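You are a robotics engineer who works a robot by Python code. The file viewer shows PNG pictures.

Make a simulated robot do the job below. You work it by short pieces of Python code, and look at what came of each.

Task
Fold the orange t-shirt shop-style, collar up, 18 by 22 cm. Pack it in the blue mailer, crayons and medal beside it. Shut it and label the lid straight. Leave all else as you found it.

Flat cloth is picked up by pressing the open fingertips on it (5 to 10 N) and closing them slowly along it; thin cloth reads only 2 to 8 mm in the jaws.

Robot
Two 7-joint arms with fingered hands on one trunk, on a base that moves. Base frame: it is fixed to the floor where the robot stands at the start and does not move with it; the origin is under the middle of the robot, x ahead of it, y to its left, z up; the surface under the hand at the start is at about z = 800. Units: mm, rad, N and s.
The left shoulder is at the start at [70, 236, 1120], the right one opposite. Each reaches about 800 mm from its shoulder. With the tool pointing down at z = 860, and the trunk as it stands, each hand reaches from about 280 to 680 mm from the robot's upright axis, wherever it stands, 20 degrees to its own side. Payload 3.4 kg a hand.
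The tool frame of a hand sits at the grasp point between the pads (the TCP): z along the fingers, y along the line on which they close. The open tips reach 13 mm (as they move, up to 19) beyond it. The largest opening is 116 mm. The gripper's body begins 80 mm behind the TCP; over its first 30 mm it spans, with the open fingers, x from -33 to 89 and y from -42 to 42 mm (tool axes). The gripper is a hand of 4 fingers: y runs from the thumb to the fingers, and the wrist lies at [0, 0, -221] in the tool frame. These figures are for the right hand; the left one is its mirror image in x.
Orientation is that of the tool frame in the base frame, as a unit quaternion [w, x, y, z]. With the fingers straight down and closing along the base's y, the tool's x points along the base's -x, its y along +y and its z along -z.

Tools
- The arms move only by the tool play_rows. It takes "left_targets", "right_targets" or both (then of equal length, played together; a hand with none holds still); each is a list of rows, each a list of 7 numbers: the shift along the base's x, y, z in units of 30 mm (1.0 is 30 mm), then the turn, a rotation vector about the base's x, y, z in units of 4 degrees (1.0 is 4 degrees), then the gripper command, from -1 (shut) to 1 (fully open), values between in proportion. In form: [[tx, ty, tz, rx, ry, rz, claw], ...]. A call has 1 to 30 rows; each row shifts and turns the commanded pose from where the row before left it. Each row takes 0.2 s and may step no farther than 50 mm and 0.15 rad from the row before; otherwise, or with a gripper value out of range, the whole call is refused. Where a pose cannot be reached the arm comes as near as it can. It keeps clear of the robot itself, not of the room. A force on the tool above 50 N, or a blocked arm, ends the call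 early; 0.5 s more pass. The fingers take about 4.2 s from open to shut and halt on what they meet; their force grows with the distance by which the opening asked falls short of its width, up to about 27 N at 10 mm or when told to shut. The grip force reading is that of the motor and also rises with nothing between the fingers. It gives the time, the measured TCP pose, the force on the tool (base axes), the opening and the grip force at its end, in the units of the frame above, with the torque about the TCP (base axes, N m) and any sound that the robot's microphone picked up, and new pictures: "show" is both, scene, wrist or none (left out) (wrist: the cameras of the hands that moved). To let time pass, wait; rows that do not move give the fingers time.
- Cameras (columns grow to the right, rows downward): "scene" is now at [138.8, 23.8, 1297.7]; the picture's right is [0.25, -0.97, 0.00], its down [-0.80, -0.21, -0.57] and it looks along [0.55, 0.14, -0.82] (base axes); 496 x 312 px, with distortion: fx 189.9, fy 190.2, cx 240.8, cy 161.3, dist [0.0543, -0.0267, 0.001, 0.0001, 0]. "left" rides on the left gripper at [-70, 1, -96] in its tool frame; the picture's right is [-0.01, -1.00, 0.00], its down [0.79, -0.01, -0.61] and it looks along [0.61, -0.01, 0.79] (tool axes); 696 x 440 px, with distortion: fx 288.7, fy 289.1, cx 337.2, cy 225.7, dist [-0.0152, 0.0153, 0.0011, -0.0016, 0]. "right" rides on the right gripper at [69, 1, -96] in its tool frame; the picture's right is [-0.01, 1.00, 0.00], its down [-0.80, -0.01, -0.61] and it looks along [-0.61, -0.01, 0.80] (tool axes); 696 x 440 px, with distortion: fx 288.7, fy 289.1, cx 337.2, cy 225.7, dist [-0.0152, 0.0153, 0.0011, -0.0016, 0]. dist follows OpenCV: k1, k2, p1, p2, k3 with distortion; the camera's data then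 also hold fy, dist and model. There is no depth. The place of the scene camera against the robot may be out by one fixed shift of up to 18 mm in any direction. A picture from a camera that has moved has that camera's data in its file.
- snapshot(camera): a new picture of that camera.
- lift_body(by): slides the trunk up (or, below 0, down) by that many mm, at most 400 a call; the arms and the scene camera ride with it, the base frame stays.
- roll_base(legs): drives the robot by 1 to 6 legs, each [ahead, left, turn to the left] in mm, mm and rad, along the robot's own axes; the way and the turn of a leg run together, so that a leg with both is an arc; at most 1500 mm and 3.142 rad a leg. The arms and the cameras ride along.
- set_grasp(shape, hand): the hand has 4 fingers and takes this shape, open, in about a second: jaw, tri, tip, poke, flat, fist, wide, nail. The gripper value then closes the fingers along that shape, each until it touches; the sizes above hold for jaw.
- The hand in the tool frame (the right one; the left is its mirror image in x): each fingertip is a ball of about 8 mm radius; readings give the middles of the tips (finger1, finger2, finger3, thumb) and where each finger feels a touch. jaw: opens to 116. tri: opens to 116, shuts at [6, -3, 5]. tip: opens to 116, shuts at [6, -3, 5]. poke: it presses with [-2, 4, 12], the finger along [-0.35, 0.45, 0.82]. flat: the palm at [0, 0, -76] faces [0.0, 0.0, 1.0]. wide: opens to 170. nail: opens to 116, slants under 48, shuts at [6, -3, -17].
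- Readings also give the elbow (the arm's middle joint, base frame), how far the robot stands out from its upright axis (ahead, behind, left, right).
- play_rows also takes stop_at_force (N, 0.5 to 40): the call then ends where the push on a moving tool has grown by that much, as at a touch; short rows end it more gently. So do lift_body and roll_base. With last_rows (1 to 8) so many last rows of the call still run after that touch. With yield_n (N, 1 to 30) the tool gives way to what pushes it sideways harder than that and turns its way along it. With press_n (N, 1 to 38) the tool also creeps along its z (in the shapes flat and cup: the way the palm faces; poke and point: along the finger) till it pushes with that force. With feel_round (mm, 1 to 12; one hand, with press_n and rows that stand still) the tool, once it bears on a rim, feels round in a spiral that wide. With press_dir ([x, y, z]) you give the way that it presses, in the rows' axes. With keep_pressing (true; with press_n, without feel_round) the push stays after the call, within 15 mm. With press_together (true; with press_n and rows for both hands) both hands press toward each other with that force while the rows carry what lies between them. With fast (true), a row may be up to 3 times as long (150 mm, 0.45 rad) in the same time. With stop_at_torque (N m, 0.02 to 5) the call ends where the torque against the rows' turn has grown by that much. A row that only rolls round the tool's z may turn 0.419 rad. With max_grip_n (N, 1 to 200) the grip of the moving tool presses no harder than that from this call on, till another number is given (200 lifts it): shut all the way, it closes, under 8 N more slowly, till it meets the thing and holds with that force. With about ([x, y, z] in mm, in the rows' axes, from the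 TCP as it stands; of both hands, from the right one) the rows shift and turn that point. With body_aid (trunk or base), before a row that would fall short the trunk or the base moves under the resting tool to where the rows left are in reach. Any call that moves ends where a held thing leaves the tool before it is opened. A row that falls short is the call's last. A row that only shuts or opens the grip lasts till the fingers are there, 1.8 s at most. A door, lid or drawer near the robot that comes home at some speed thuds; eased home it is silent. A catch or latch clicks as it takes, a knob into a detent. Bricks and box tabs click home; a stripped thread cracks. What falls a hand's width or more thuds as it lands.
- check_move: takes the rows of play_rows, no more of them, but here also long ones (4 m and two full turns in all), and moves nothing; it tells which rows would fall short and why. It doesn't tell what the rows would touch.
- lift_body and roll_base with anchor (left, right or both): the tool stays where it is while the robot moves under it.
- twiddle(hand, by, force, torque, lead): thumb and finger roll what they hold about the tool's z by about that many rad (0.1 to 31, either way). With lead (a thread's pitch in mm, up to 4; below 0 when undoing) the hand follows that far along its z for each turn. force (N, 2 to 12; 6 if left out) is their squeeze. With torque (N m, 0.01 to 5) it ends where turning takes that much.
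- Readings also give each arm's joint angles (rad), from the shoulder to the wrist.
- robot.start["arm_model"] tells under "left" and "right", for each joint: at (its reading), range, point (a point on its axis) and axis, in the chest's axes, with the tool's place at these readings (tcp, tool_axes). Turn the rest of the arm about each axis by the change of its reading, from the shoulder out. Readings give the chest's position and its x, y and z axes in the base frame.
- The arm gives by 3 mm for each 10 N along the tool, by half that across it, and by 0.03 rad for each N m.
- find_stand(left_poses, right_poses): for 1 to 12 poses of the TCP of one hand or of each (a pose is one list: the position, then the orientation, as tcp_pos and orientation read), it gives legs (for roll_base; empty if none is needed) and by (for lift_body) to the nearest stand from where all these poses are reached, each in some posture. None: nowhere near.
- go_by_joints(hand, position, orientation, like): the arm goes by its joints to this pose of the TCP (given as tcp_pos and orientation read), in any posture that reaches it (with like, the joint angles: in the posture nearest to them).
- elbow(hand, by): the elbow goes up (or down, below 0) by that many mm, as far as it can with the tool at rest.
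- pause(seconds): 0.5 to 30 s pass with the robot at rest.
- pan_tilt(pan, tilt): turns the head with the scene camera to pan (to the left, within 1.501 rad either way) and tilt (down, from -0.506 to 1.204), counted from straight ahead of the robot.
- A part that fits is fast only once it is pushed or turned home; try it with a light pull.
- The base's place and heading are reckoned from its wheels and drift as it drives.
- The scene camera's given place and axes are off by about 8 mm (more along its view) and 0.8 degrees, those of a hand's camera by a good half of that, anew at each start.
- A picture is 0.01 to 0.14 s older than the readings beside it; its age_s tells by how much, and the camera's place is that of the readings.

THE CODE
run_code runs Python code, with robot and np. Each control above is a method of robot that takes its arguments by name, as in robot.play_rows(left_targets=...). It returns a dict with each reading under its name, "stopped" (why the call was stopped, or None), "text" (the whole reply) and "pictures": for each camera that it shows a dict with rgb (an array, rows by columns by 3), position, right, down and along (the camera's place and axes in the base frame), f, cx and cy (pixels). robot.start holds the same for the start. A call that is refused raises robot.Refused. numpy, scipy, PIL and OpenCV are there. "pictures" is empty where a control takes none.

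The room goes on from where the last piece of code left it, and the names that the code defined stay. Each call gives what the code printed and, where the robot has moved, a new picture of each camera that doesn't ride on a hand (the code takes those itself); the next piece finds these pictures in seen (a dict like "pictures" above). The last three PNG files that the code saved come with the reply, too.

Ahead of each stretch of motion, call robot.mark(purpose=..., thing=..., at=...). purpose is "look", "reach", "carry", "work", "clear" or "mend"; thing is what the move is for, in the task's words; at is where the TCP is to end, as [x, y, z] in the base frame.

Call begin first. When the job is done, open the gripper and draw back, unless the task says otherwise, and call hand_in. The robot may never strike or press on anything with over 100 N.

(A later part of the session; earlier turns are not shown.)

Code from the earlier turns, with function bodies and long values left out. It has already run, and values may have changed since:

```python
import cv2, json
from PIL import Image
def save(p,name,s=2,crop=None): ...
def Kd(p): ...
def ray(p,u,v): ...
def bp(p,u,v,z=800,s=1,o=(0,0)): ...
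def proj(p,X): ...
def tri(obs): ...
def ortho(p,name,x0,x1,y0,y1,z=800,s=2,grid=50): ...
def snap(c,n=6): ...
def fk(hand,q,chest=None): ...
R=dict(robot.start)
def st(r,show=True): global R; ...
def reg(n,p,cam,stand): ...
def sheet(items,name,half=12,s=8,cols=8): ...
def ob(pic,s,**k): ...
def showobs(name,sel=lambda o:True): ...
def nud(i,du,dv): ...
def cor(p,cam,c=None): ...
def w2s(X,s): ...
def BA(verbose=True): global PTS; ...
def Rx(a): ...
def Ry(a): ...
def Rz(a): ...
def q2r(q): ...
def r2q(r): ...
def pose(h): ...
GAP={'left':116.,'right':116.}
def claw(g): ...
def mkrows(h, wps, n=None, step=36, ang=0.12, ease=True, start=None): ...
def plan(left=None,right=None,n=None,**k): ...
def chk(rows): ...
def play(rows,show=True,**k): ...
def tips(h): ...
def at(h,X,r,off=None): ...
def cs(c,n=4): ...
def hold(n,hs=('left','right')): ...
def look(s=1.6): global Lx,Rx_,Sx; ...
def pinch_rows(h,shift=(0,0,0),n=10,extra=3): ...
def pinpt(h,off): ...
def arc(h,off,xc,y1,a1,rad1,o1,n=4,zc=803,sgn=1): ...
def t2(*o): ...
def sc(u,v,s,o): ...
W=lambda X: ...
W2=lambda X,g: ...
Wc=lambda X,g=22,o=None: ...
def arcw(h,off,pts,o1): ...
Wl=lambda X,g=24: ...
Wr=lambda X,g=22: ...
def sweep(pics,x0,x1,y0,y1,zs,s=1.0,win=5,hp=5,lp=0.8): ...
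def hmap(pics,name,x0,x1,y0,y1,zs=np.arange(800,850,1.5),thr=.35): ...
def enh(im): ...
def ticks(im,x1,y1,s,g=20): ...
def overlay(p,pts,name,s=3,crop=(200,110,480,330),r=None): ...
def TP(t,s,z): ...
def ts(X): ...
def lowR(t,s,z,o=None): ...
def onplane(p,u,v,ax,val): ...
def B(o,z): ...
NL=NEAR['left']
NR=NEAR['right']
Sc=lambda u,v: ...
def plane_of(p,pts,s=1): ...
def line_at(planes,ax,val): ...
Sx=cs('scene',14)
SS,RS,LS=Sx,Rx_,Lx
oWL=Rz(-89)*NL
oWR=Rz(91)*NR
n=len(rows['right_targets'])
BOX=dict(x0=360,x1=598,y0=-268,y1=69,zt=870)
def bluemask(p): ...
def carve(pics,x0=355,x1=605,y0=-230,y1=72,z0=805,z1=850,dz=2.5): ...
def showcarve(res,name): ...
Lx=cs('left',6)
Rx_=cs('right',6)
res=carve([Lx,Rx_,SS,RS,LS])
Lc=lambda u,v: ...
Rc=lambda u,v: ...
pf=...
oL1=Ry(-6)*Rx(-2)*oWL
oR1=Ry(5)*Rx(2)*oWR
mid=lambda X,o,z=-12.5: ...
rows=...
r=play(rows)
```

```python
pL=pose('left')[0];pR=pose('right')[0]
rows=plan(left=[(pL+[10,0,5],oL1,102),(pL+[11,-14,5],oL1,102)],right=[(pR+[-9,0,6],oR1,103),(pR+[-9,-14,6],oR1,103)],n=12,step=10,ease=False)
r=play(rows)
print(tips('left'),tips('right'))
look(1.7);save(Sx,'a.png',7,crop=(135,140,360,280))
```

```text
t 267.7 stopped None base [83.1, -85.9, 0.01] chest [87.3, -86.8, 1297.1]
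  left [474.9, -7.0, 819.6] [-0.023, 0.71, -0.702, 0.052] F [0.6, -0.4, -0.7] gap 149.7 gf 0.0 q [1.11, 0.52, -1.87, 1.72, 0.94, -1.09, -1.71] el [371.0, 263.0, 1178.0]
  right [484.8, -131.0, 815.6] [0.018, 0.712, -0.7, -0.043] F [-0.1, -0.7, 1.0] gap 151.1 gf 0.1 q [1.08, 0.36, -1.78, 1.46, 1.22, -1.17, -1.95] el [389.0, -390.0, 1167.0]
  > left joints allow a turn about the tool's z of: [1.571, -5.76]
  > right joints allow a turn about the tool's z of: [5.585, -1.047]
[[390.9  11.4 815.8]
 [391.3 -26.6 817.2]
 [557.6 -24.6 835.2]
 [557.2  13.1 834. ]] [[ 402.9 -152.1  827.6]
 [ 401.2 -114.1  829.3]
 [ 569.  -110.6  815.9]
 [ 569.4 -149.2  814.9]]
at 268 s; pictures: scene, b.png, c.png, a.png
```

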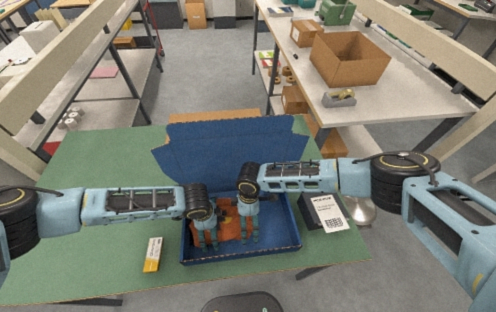

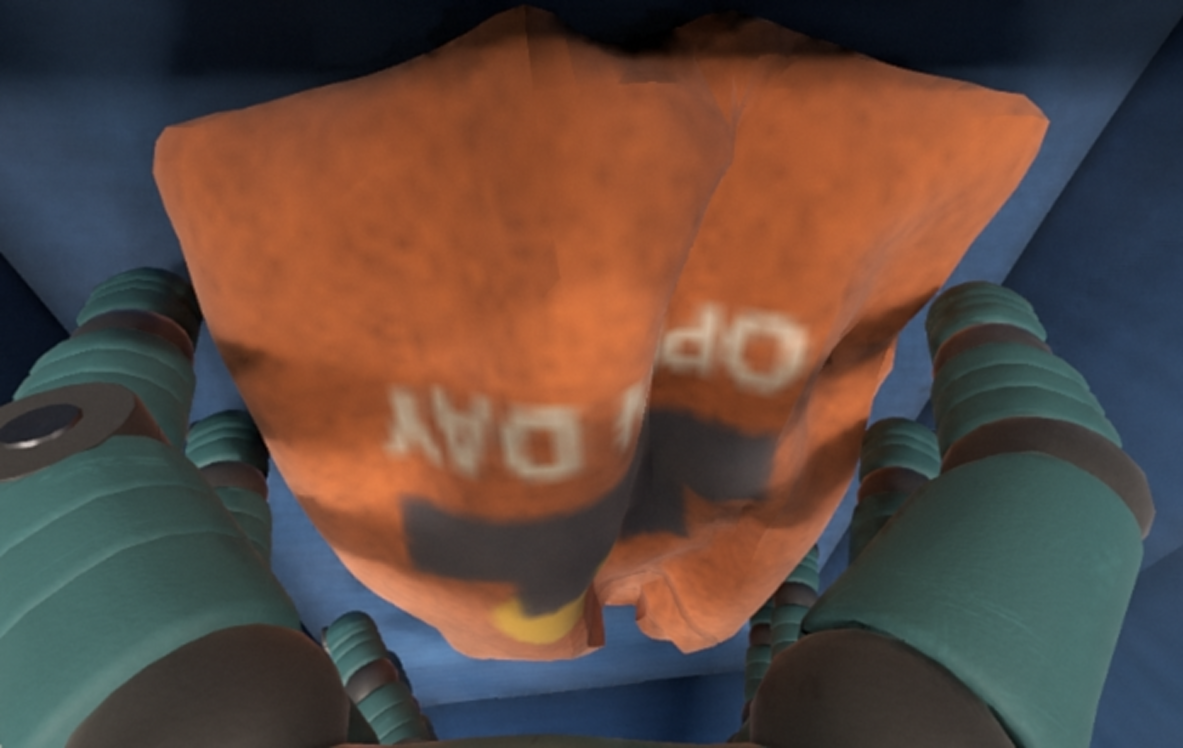

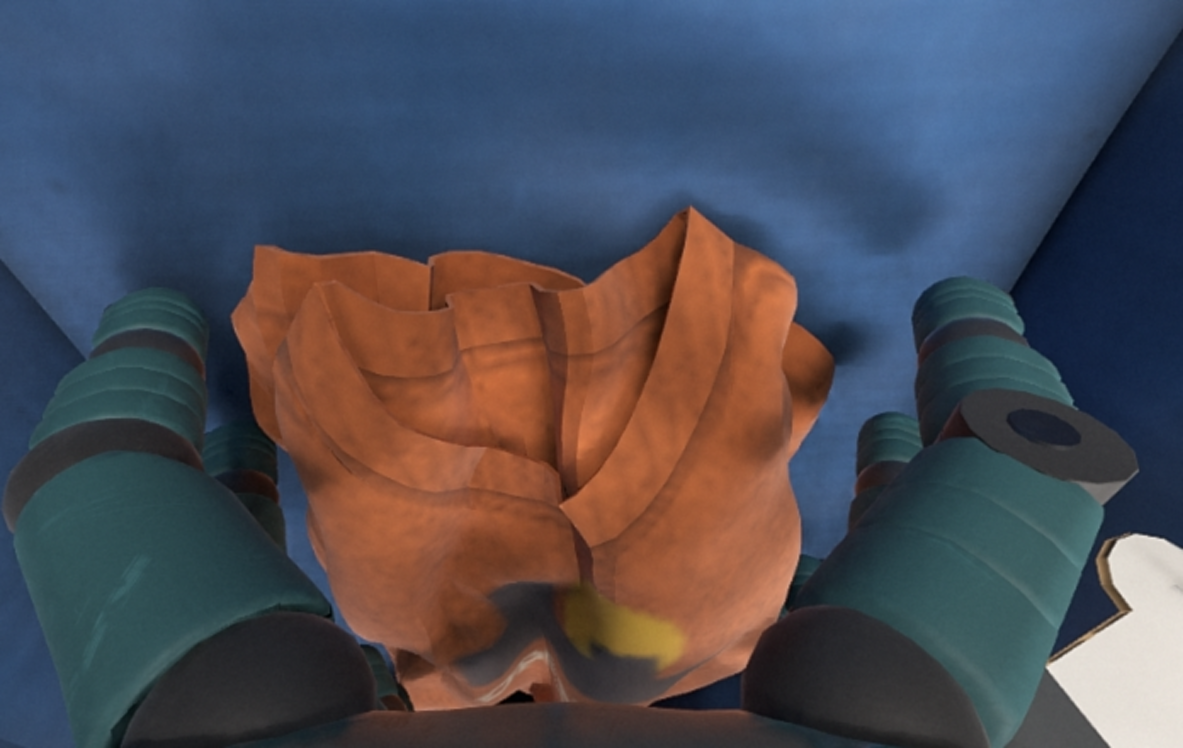

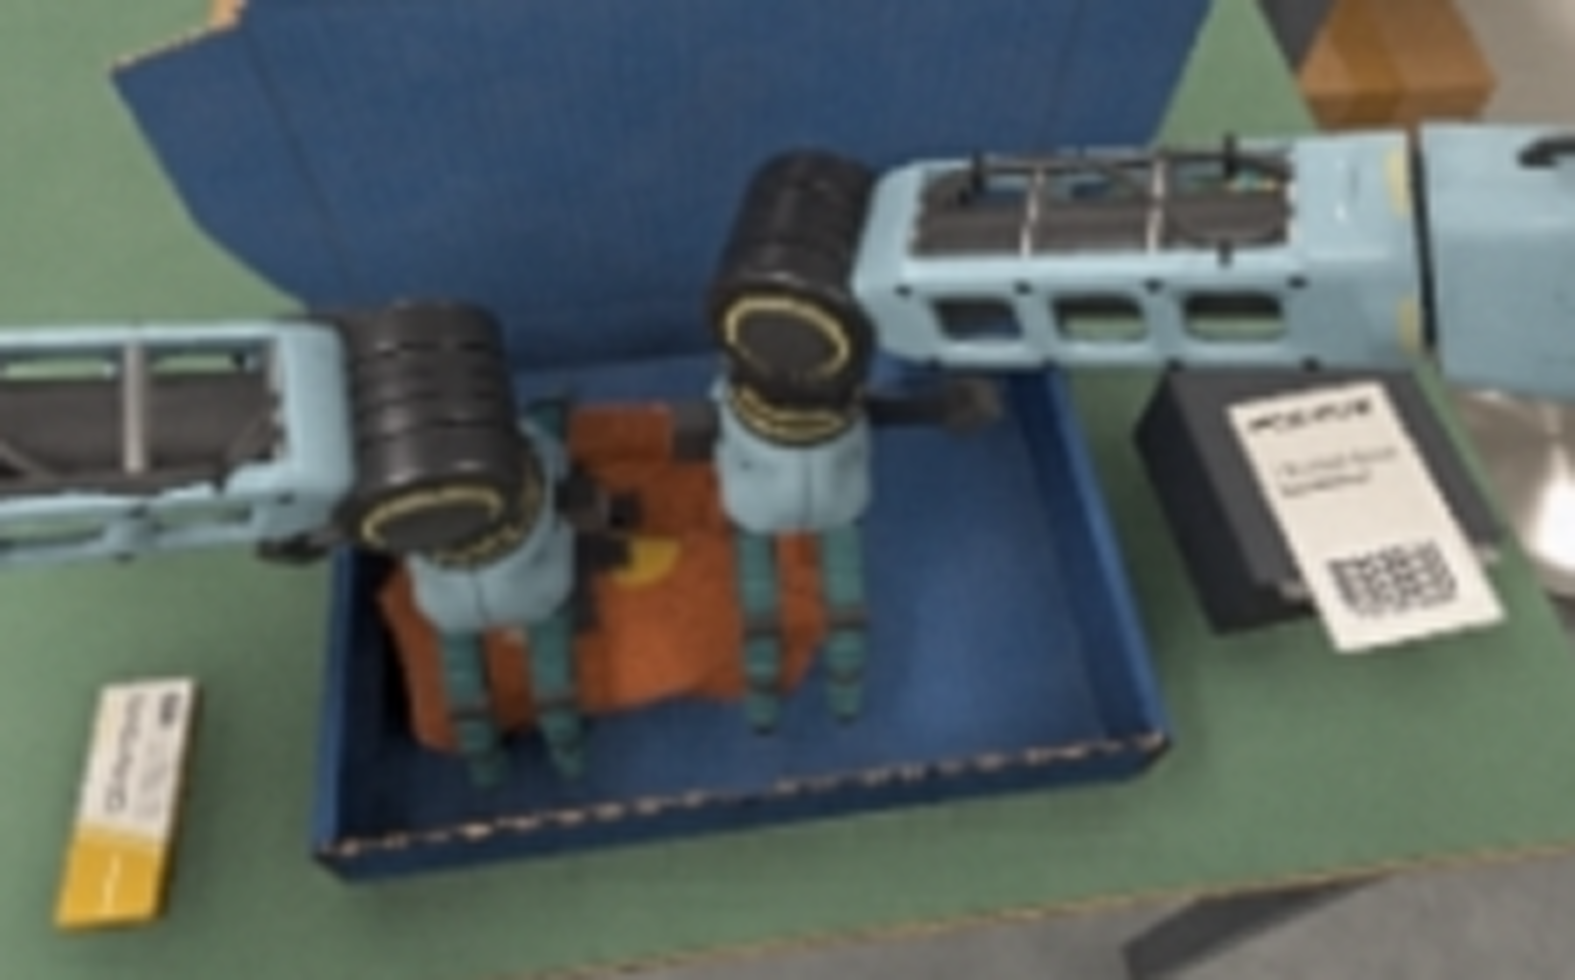

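```python
print(R['clock']);print(R['text'][:1500])
Lx=cs('left',6);Rx_=cs('right',6);Sx=cs('scene',10)
res=carve([Lx,Rx_,Sx],z1=870);showcarve(res,'a.png')
H,Q=hmap([Lx,Rx_,Sx],'b.png',355,610,-200,75,zs=np.arange(800,880,1.5))
Lc=lambda u,v:(Lx,u,v,1.7);Rc=lambda u,v:(Rx_,u,v,1.7)
for z in (815,830):
    print(z,'L',[B(Lc(*q),z)[:2].tolist() for q in [(157,135),(1048,120),(525,5),(200,300),(935,290),(270,470),(860,450)]])
    print(z,'R',[B(Rc(*q),z)[:2].tolist() for q in [(255,246),(232,317),(690,207),(795,280),(835,365),(800,530),(310,540),(330,283)]])
```

```text
267.7
clock: 267.7
left_tcp_pos: [474.9, -7.0, 819.6]
left_orientation: [-0.023, 0.71, -0.702, 0.052]
left_force: [0.6, -0.4, -0.7]
left_wrist_torque: [0.03, 0.1, 0.01]
left_finger_gap: 149.7
left_grip_force: 0.0
left_shape: wide
left_fingertips: [[-19.3, 83.7, -5.9], [18.7, 83.6, -5.7], [19.0, -83.6, -6.0], [-18.7, -83.6, -6.4]]
left_joint angles: [1.11, 0.515, -1.871, 1.724, 0.937, -1.091, -1.707]
left_elbow: [371.0, 263.0, 1178.0]
right_tcp_pos: [484.8, -131.0, 815.6]
right_orientation: [0.018, 0.712, -0.7, -0.043]
right_force: [-0.1, -0.7, 1.0]
right_wrist_torque: [0.12, -0.04, -0.01]
right_finger_gap: 151.1
right_grip_force: 0.1
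right_shape: wide
right_fingertips: [[19.4, 83.0, -5.6], [-18.7, 84.1, -5.8], [-19.1, -84.2, -6.9], [19.5, -84.0, -7.3]]
right_joint angles: [1.082, 0.363, -1.777, 1.457, 1.223, -1.166, -1.951]
right_elbow: [389.0, -390.0, 1167.0]
left joints allow a turn about the tool's z of: [1.571, -5.76]
right joints allow a turn about the tool's z of: [5.585, -1.047]
trunk travel left (down, up): [-803.0, 137.0]
robot x, y, heading: [83.1, -85.9, 0.01]
stands out: [500.0, 260.0, 420.0, 380.0]
chest position: [87.3, -86.8, 1297.1]
chest axes: [[0.9999, 0.0109, -0.0028], [-0.0109, 0.9999, 0.0], [0.0028, 0.0, 1.0]]
head pan, tilt: [-0.122, 0.922]
815 L [[404.6, 42.5], [567.5, 45.3], [466.5, 61.2], [397.6, 11.4], [564.1, 8.4], [392.6, -41.8], [569.1, -49.3]]
815 R [[543.2, -164.7], [553.9, -149.5], [458.0, -169.4], [430.9, -152.0], [412.5, -126.6], [399.1, -51.0], [564.4, -69.0], [531.8, -156.3]]
830 L [[413.9, 46.0], [551.4, 48.4], [466.1, 61.8], [408.0, 19.7], [548.5, 17.2], [403.7, -25.2], [552.7, -31.5]]
830 R [[534.9, -170.9], [543.9, -158.0], [463.1, -174.8], [440.3, -160.2], [424.7, -138.7], [413.4, -75.0], [552.8, -90.2], [525.3, -163.7]]
at 268 s; pictures: a.png, b.png
```

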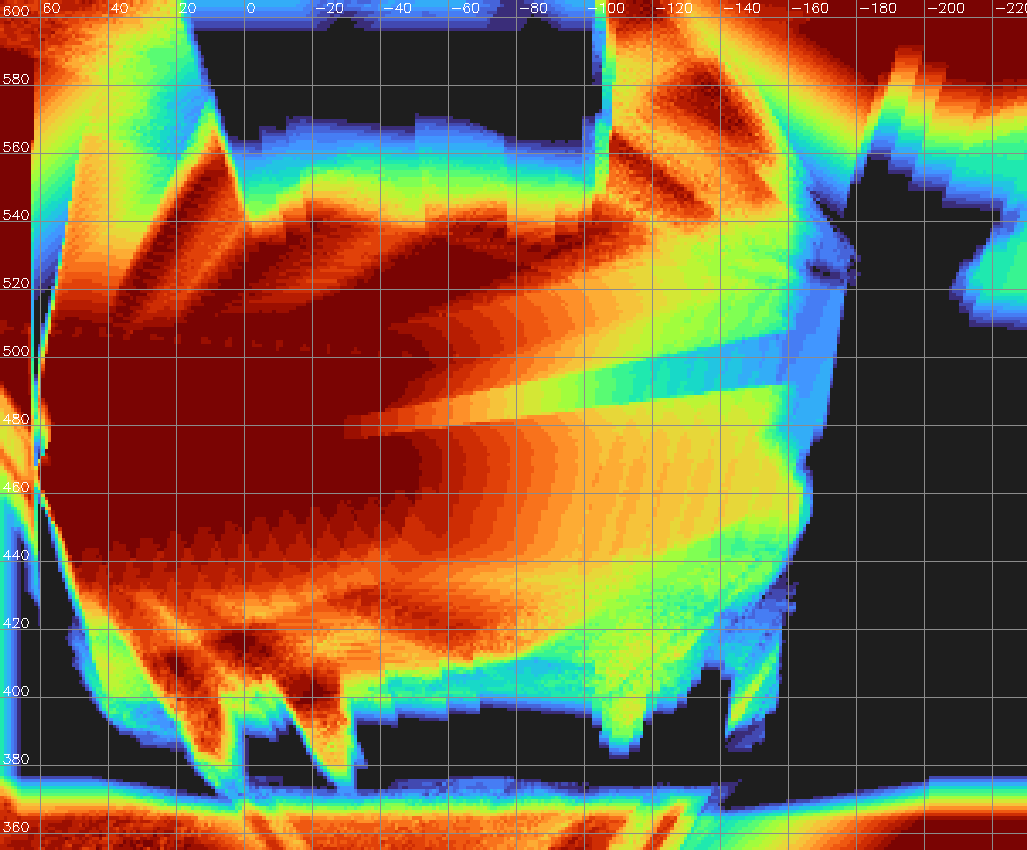

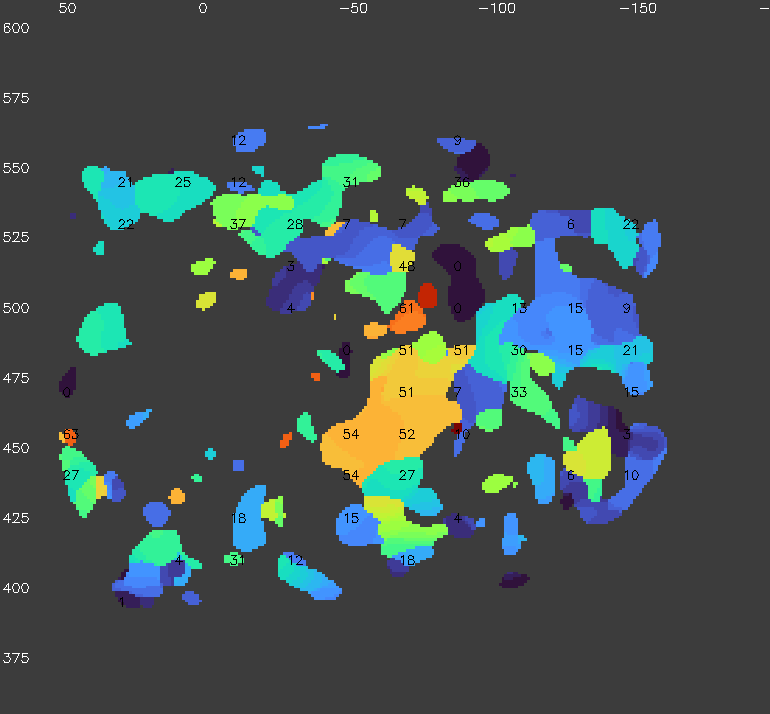

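```python
robot.mark(purpose='mend',thing='orange t-shirt',at=[481.,10.,828.])
g=lambda h,dz,dx,dy,n:[[dx/30/n,dy/30/n,dz/30/n,0,0,0,claw(GAP[h])]]*n
rows=plan(left=[((481,8,885),Rx(-2)*oWL,GAP['left'])],right=[((484,-116,885),Rx(2)*oWR,GAP['right'])],n=5)
# straight up first
rows=plan(left=[(pose('left')[0]+[0,0,30],oL1,None),((481,8,885),Rx(-2)*oWL,None)],right=[(pose('right')[0]+[0,0,30],oR1,None),((484,-116,885),Rx(2)*oWR,None)],n=6)
r=play(rows,False)
r=st(robot.set_grasp(shape='jaw',hand='left'),False);r=st(robot.set_grasp(shape='jaw',hand='right'));GAP['left']=GAP['right']=116
Lx=cs('left',6);Rx_=cs('right',6);Sx=cs('scene',8)
save(Lx,'a.png',1.7);save(Rx_,'b.png',1.7)
H,Q=hmap([Lx,Rx_,Sx],'c.png',355,610,-200,75,zs=np.arange(800,880,1.5))
```

```text
t 271.3 stopped None base [83.1, -85.9, 0.01] chest [87.3, -86.5, 1295.9]
  left [480.8, 8.4, 885.1] [0.012, 0.714, -0.7, 0.011] F [1.0, -0.4, -1.1] gap 115.7 gf 0.1 q [1.23, 0.6, -1.78, 1.82, 1.19, -1.23, -1.83] el [375.0, 284.0, 1209.0]
  right [484.2, -115.8, 884.8] [-0.01, 0.713, -0.701, -0.014] F [0.7, 0.1, 0.2] gap 115.5 gf 0.0 q [1.22, 0.41, -1.76, 1.69, 1.2, -1.26, -1.78] el [401.0, -402.0, 1200.0]
at 271 s; pictures: scene, a.png, b.png, c.png
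```

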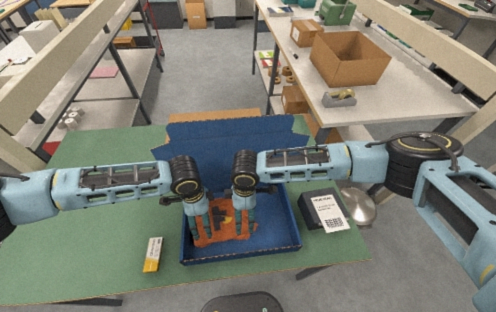

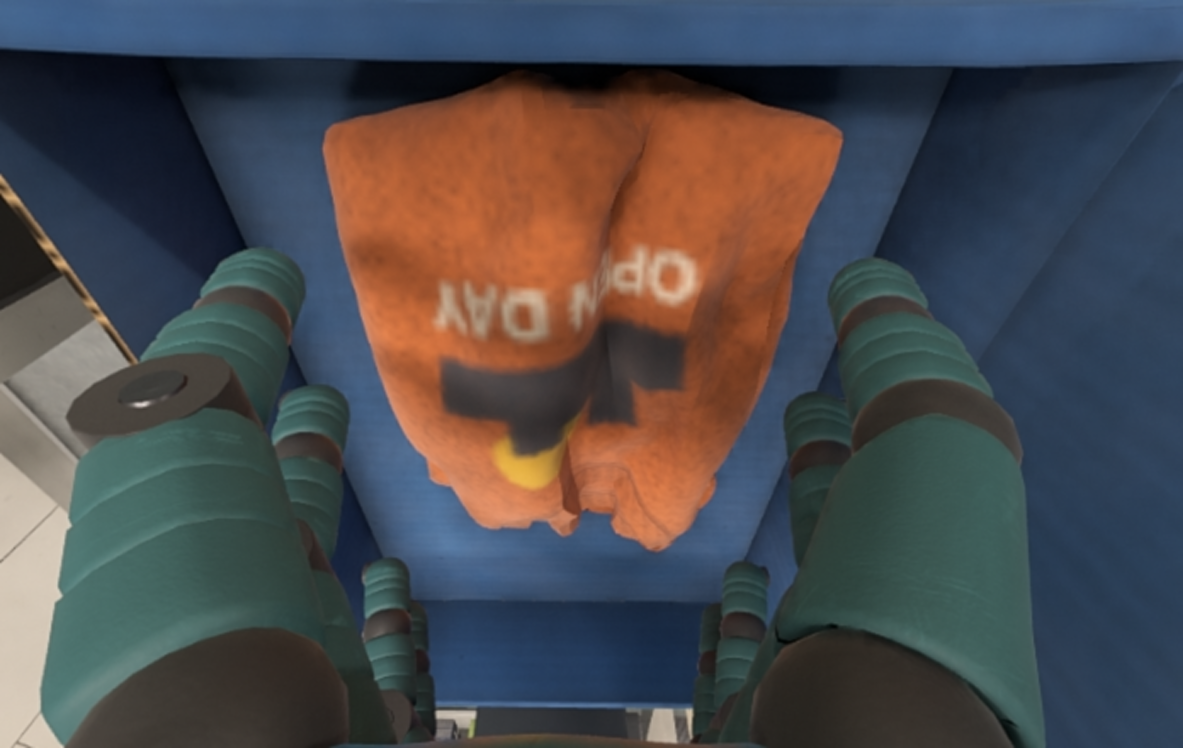

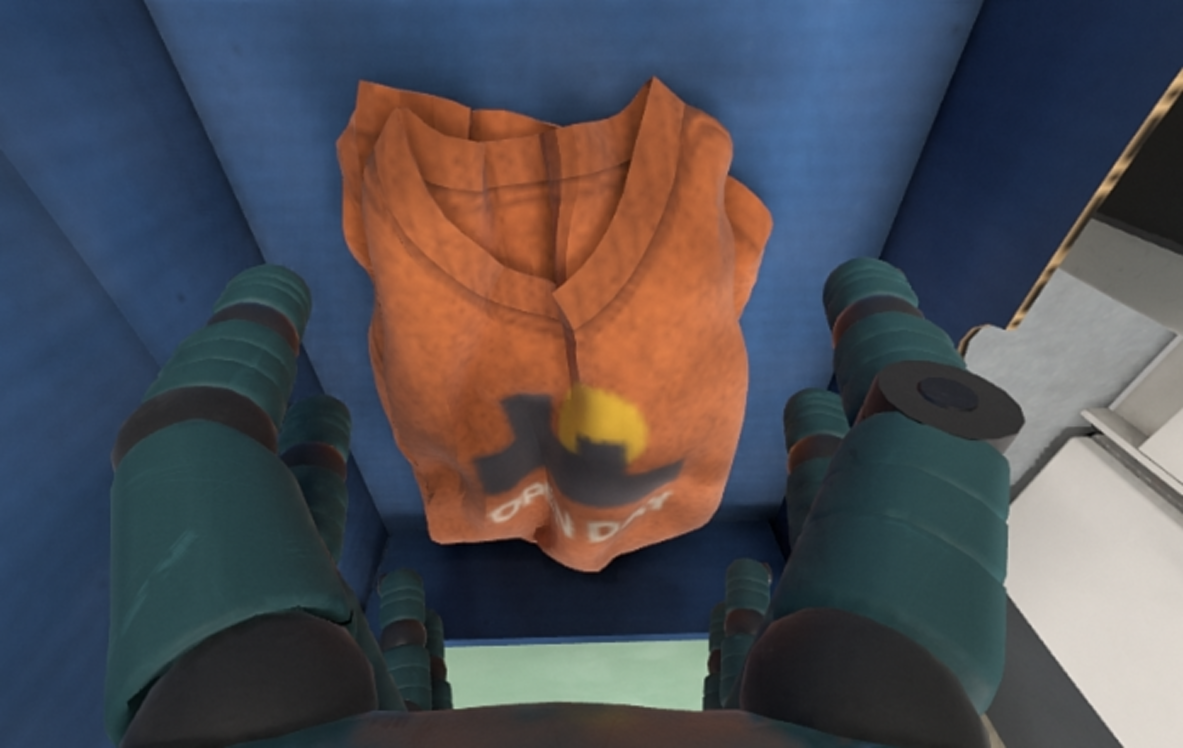

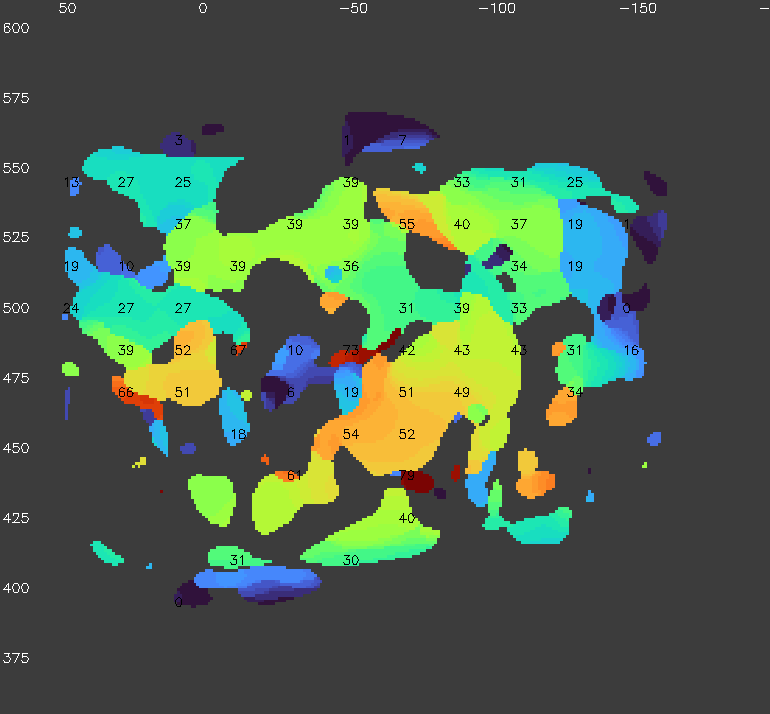

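```python
oL2=Rx(-2)*oWL;oR2=Rx(2)*oWR
rows=plan(left=[((483,10,870),oL2,88),((483,11,836),oL2,84)],right=[((485,-110,872),oR2,78),((485,-108,836),oR2,74)],n=9)
# close early, before touching
for k,g0 in (('left_targets',84),('right_targets',74)):
    for i,row in enumerate(rows[k]): row[6]=claw(max(g0,116-(116-g0)*(i+1)/5))
r=play(rows,False)
r=play(hold(5),press_n=4)
print(tips('left'),tips('right'))
look(1.7);save(Sx,'a.png',7,crop=(135,140,360,280))
```

```text
t 275.0 stopped None base [83.1, -85.9, 0.01] chest [87.1, -86.5, 1295.9]
  left [482.8, 11.1, 829.6] [0.012, 0.714, -0.7, 0.011] F [0.9, -0.5, 1.2] gap 84.9 gf 0.0 q [1.13, 0.55, -1.82, 1.67, 1.12, -1.13, -1.87] el [371.0, 271.0, 1184.0]
  right [485.0, -108.0, 834.8] [-0.012, 0.713, -0.701, -0.011] F [0.4, -0.7, 1.3] gap 74.1 gf 0.1 q [1.13, 0.34, -1.8, 1.54, 1.14, -1.18, -1.81] el [396.0, -383.0, 1175.0]
  > left joints allow a turn about the tool's z of: [1.222, -5.76]
  > right joints allow a turn about the tool's z of: [5.585, -1.222]
[[432.9  29.  824.5]
 [433.2  -8.8 824.9]
 [533.3  -7.6 825.6]
 [531.8  29.9 823.9]] [[ 439.5 -127.6  828.8]
 [ 440.2  -90.   830.5]
 [ 529.3  -88.3  829.9]
 [ 530.4 -125.7  829.3]]
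at 275 s; pictures: scene, b.png, c.png, a.png
```

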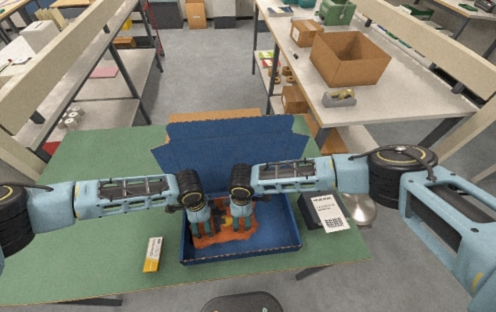

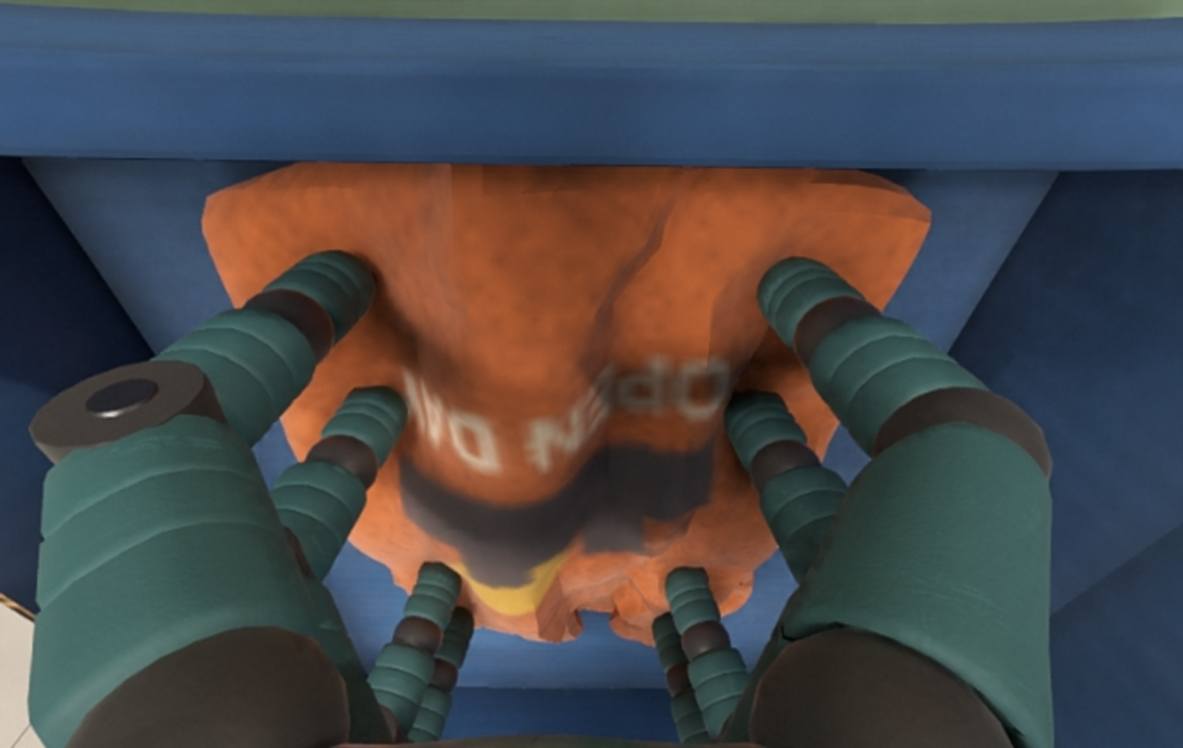

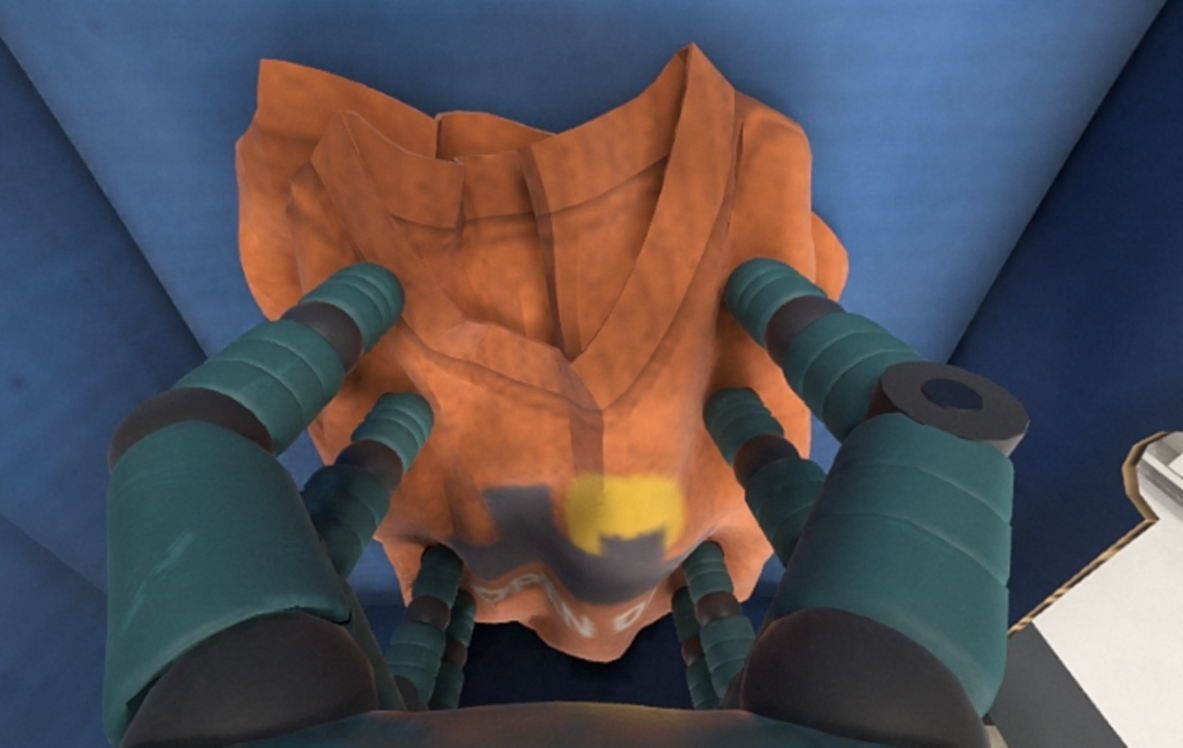

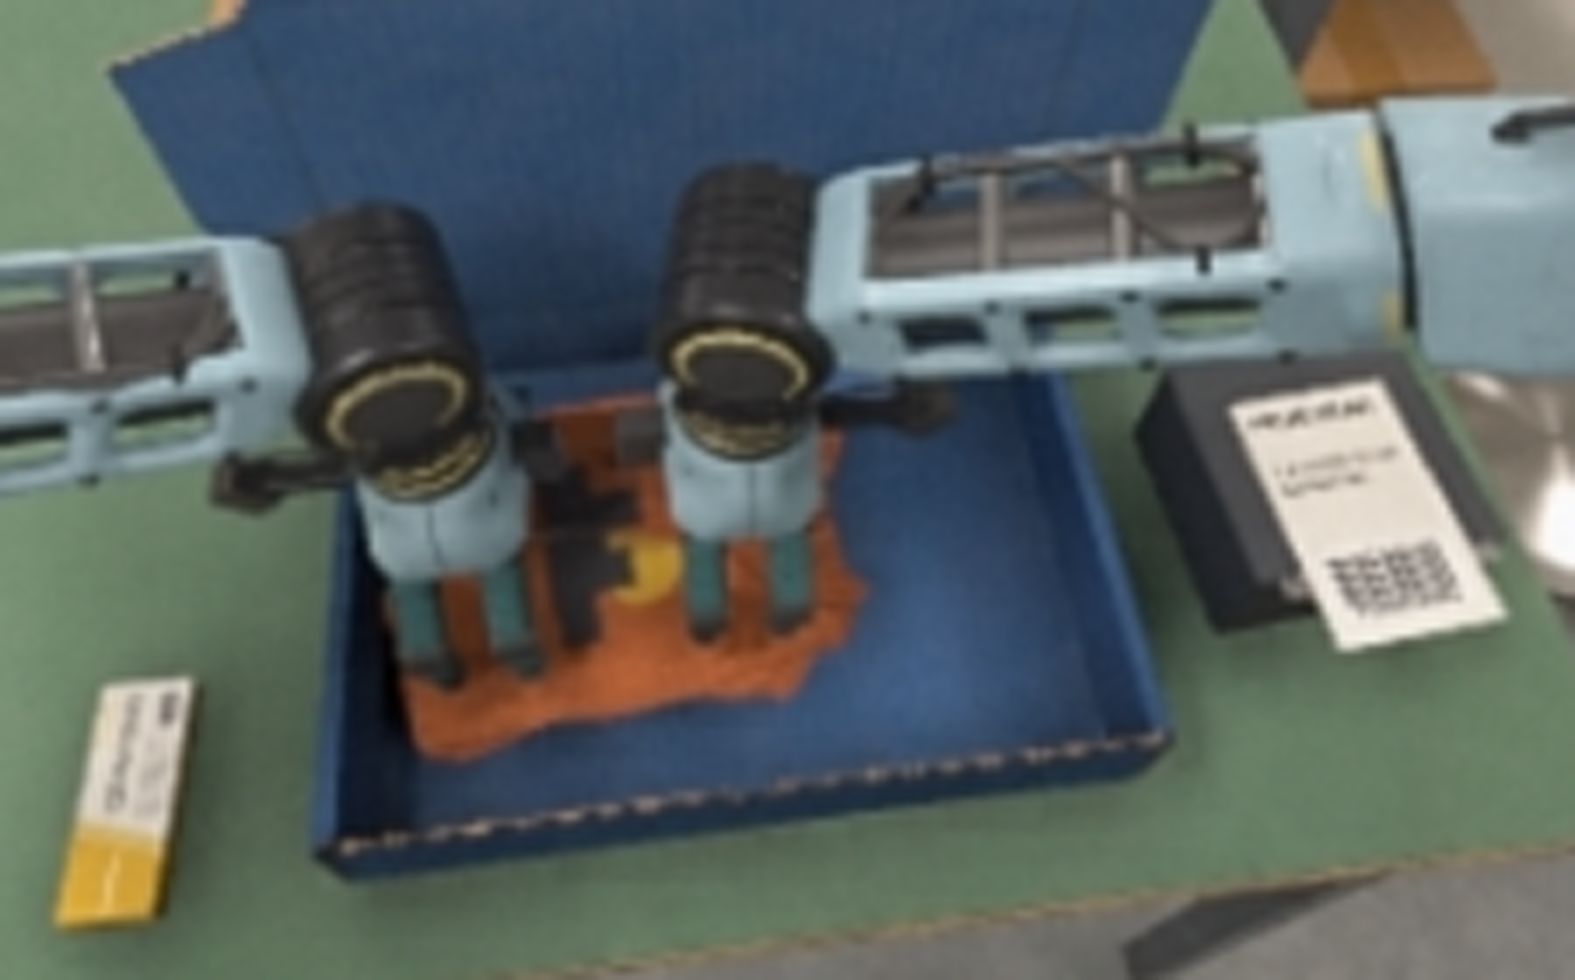

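```python
pL=pose('left')[0];pR=pose('right')[0]
rows=plan(left=[((483,11,824),oL2,84)],right=[((485,-108,825),oR2,74)],n=3,ease=False)
rows['left_targets']+=[[0,0,0,0,0,0,claw(84+20*(i+1)/7)] for i in range(7)]
rows['right_targets']+=[[0,0,0,0,0,0,claw(74+28*(i+1)/7)] for i in range(7)]
r=play(rows)
print(tips('left'),tips('right'))
look(1.7);save(Sx,'a.png',7,crop=(135,140,360,280))
```

```text
t 282.4 stopped None base [83.1, -85.9, 0.01] chest [86.5, -86.5, 1296.0]
  left [483.4, 11.0, 825.4] [0.012, 0.714, -0.7, 0.012] F [0.2, 0.0, 6.0] gap 101.4 gf 9.3 q [1.12, 0.54, -1.82, 1.65, 1.12, -1.12, -1.87] el [371.0, 268.9, 1182.0]
  right [484.8, -107.7, 824.8] [-0.013, 0.713, -0.701, -0.012] F [0.0, -0.5, 1.5] gap 101.4 gf 0.0 q [1.11, 0.32, -1.8, 1.52, 1.13, -1.16, -1.82] el [394.0, -380.0, 1170.0]
  > left joints allow a turn about the tool's z of: [1.222, -5.76]
  > right joints allow a turn about the tool's z of: [5.585, -1.222]
[[431.   28.5 817.5]
 [433.9  -8.9 818.7]
 [534.7  -7.4 818.6]
 [536.7  30.8 818.7]] [[ 425.1 -127.8  820. ]
 [ 424.4  -89.3  821.4]
 [ 542.9  -87.1  821.9]
 [ 545.2 -125.3  820.7]]
at 283 s; pictures: scene, b.png, c.png, a.png
```

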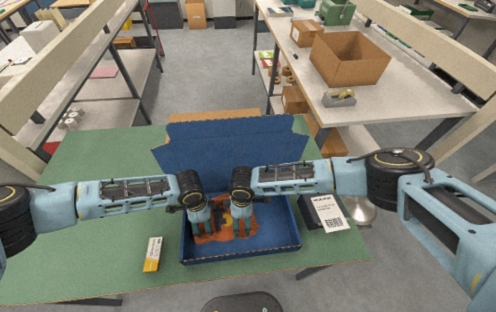

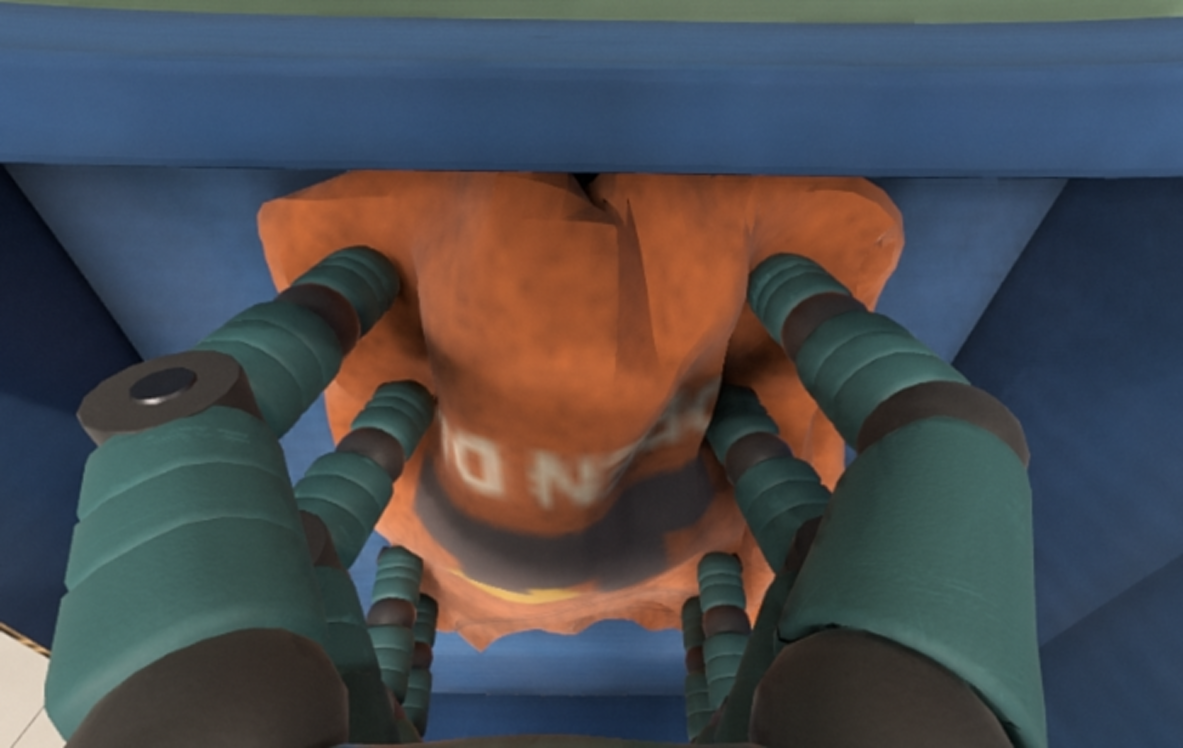

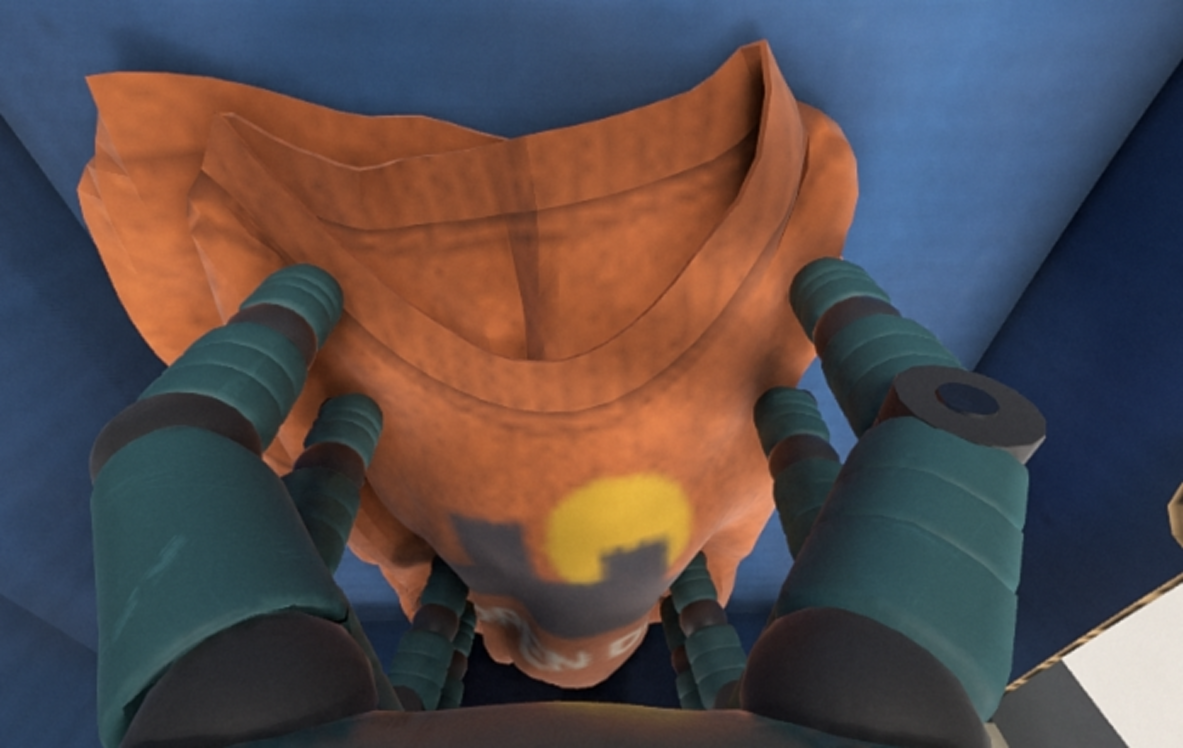

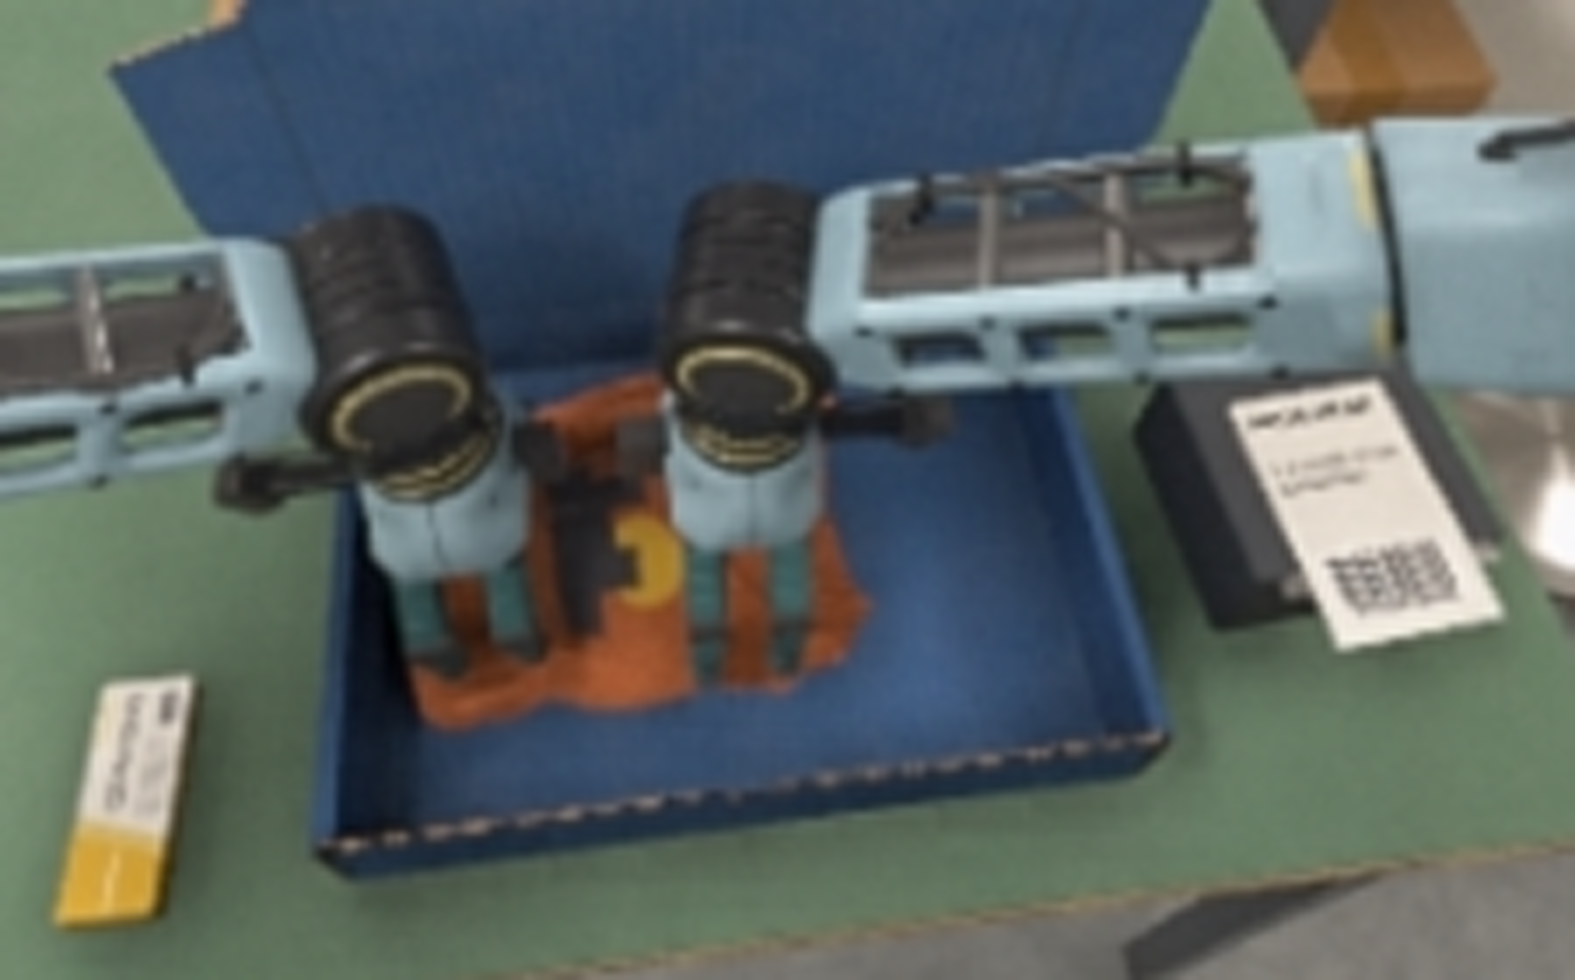

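```python
Lc=lambda u,v:(Lx,u,v,1.7);Rc=lambda u,v:(Rx_,u,v,1.7)
Sc=lambda u,v:(Sx,*sc(u,v,7,(135,140)))
for z in (812,825):
    print(z,'L',[B(Lc(*q),z)[:2].tolist() for q in [(258,215),(903,230),(326,400),(845,440)]])
    print(z,'R',[B(Rc(*q),z)[:2].tolist() for q in [(87,76),(78,195),(225,113),(190,215),(765,40),(858,190),(815,355),(770,500),(350,550)]])
    print(z,'S',[B(Sc(*q),z)[:2].tolist() for q in [(440,727),(545,700),(600,712),(690,693),(790,690),(850,655),(872,603),(540,410),(650,373)]])
print(R['left_fingertips'],R['right_fingertips'])
```

```text
812 L [[413.5, 39.9], [556.5, 41.7], [412.9, -14.1], [569.1, -24.7]]
812 R [[571.1, -166.8], [586.8, -145.4], [549.0, -161.1], [565.7, -141.2], [446.7, -172.8], [419.9, -146.3], [415.5, -102.2], [411.6, -38.4], [569.2, -8.5]]
812 S [[410.3, 36.7], [417.1, -11.4], [409.2, -36.8], [413.4, -78.9], [410.1, -125.7], [423.1, -156.0], [446.2, -170.3], [564.8, -9.2], [580.9, -69.1]]
825 L [[421.8, 45.1], [547.4, 46.6], [421.4, -2.4], [558.5, -11.7]]
825 R [[560.3, -168.6], [574.1, -149.7], [540.9, -163.5], [555.6, -146.0], [451.0, -173.8], [427.4, -150.5], [423.5, -111.7], [420.1, -55.7], [558.7, -29.4]]
825 S [[406.9, 34.2], [413.5, -12.9], [405.8, -37.8], [409.8, -79.1], [406.7, -125.0], [419.3, -154.7], [442.0, -168.7], [558.3, -10.8], [574.0, -69.4]]
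[[-18.8, 52.0, 7.3], [18.7, 49.9, 7.4], [19.2, -50.9, 7.4], [-19.0, -53.7, 6.0]] [[19.2, 60.0, 4.0], [-19.3, 60.1, 4.0], [-19.5, -58.4, 3.7], [18.8, -60.1, 3.5]]
at 283 s; pictures: none, as the robot has not moved
```

```python
n=8
rows=dict(left_targets=[[0,-8/30/n,(2.5/30/2 if i<2 else 0),0,0,0,1.] for i in range(n)],right_targets=[[-12/30/n,-8/30/n,0,0,0,0,claw(110)]]*n)
r=play(rows)
L_a=cs('left',1)
print(tips('left'),tips('right'))
look(1.7);save(Sx,'a.png',7,crop=(135,140,360,280))
```

```text
t 285.8 stopped None base [83.1, -85.9, 0.01] chest [87.0, -86.4, 1295.9]
  left [483.8, 3.1, 826.4] [0.012, 0.714, -0.7, 0.011] F [0.9, 0.4, 0.6] gap 115.7 gf 0.0 q [1.12, 0.52, -1.81, 1.64, 1.12, -1.13, -1.86] el [373.0, 263.0, 1179.9]
  right [473.3, -116.1, 824.0] [-0.015, 0.713, -0.701, -0.013] F [0.9, 0.4, 0.5] gap 109.2 gf 0.1 q [1.1, 0.37, -1.82, 1.58, 1.1, -1.15, -1.79] el [391.0, -392.0, 1170.0]
  > left joints allow a turn about the tool's z of: [1.222, -5.76]
  > right joints allow a turn about the tool's z of: [5.585, -1.222]
[[417.7  20.9 820.8]
 [417.6 -16.8 822.6]
 [550.1 -14.7 822.8]
 [549.7  23.3 820.8]] [[ 410.8 -136.   819.4]
 [ 410.1  -97.3  820.7]
 [ 536.8  -95.2  820.3]
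 [ 537.4 -133.7  819.6]]
at 286 s; pictures: scene, b.png, c.png, a.png
```

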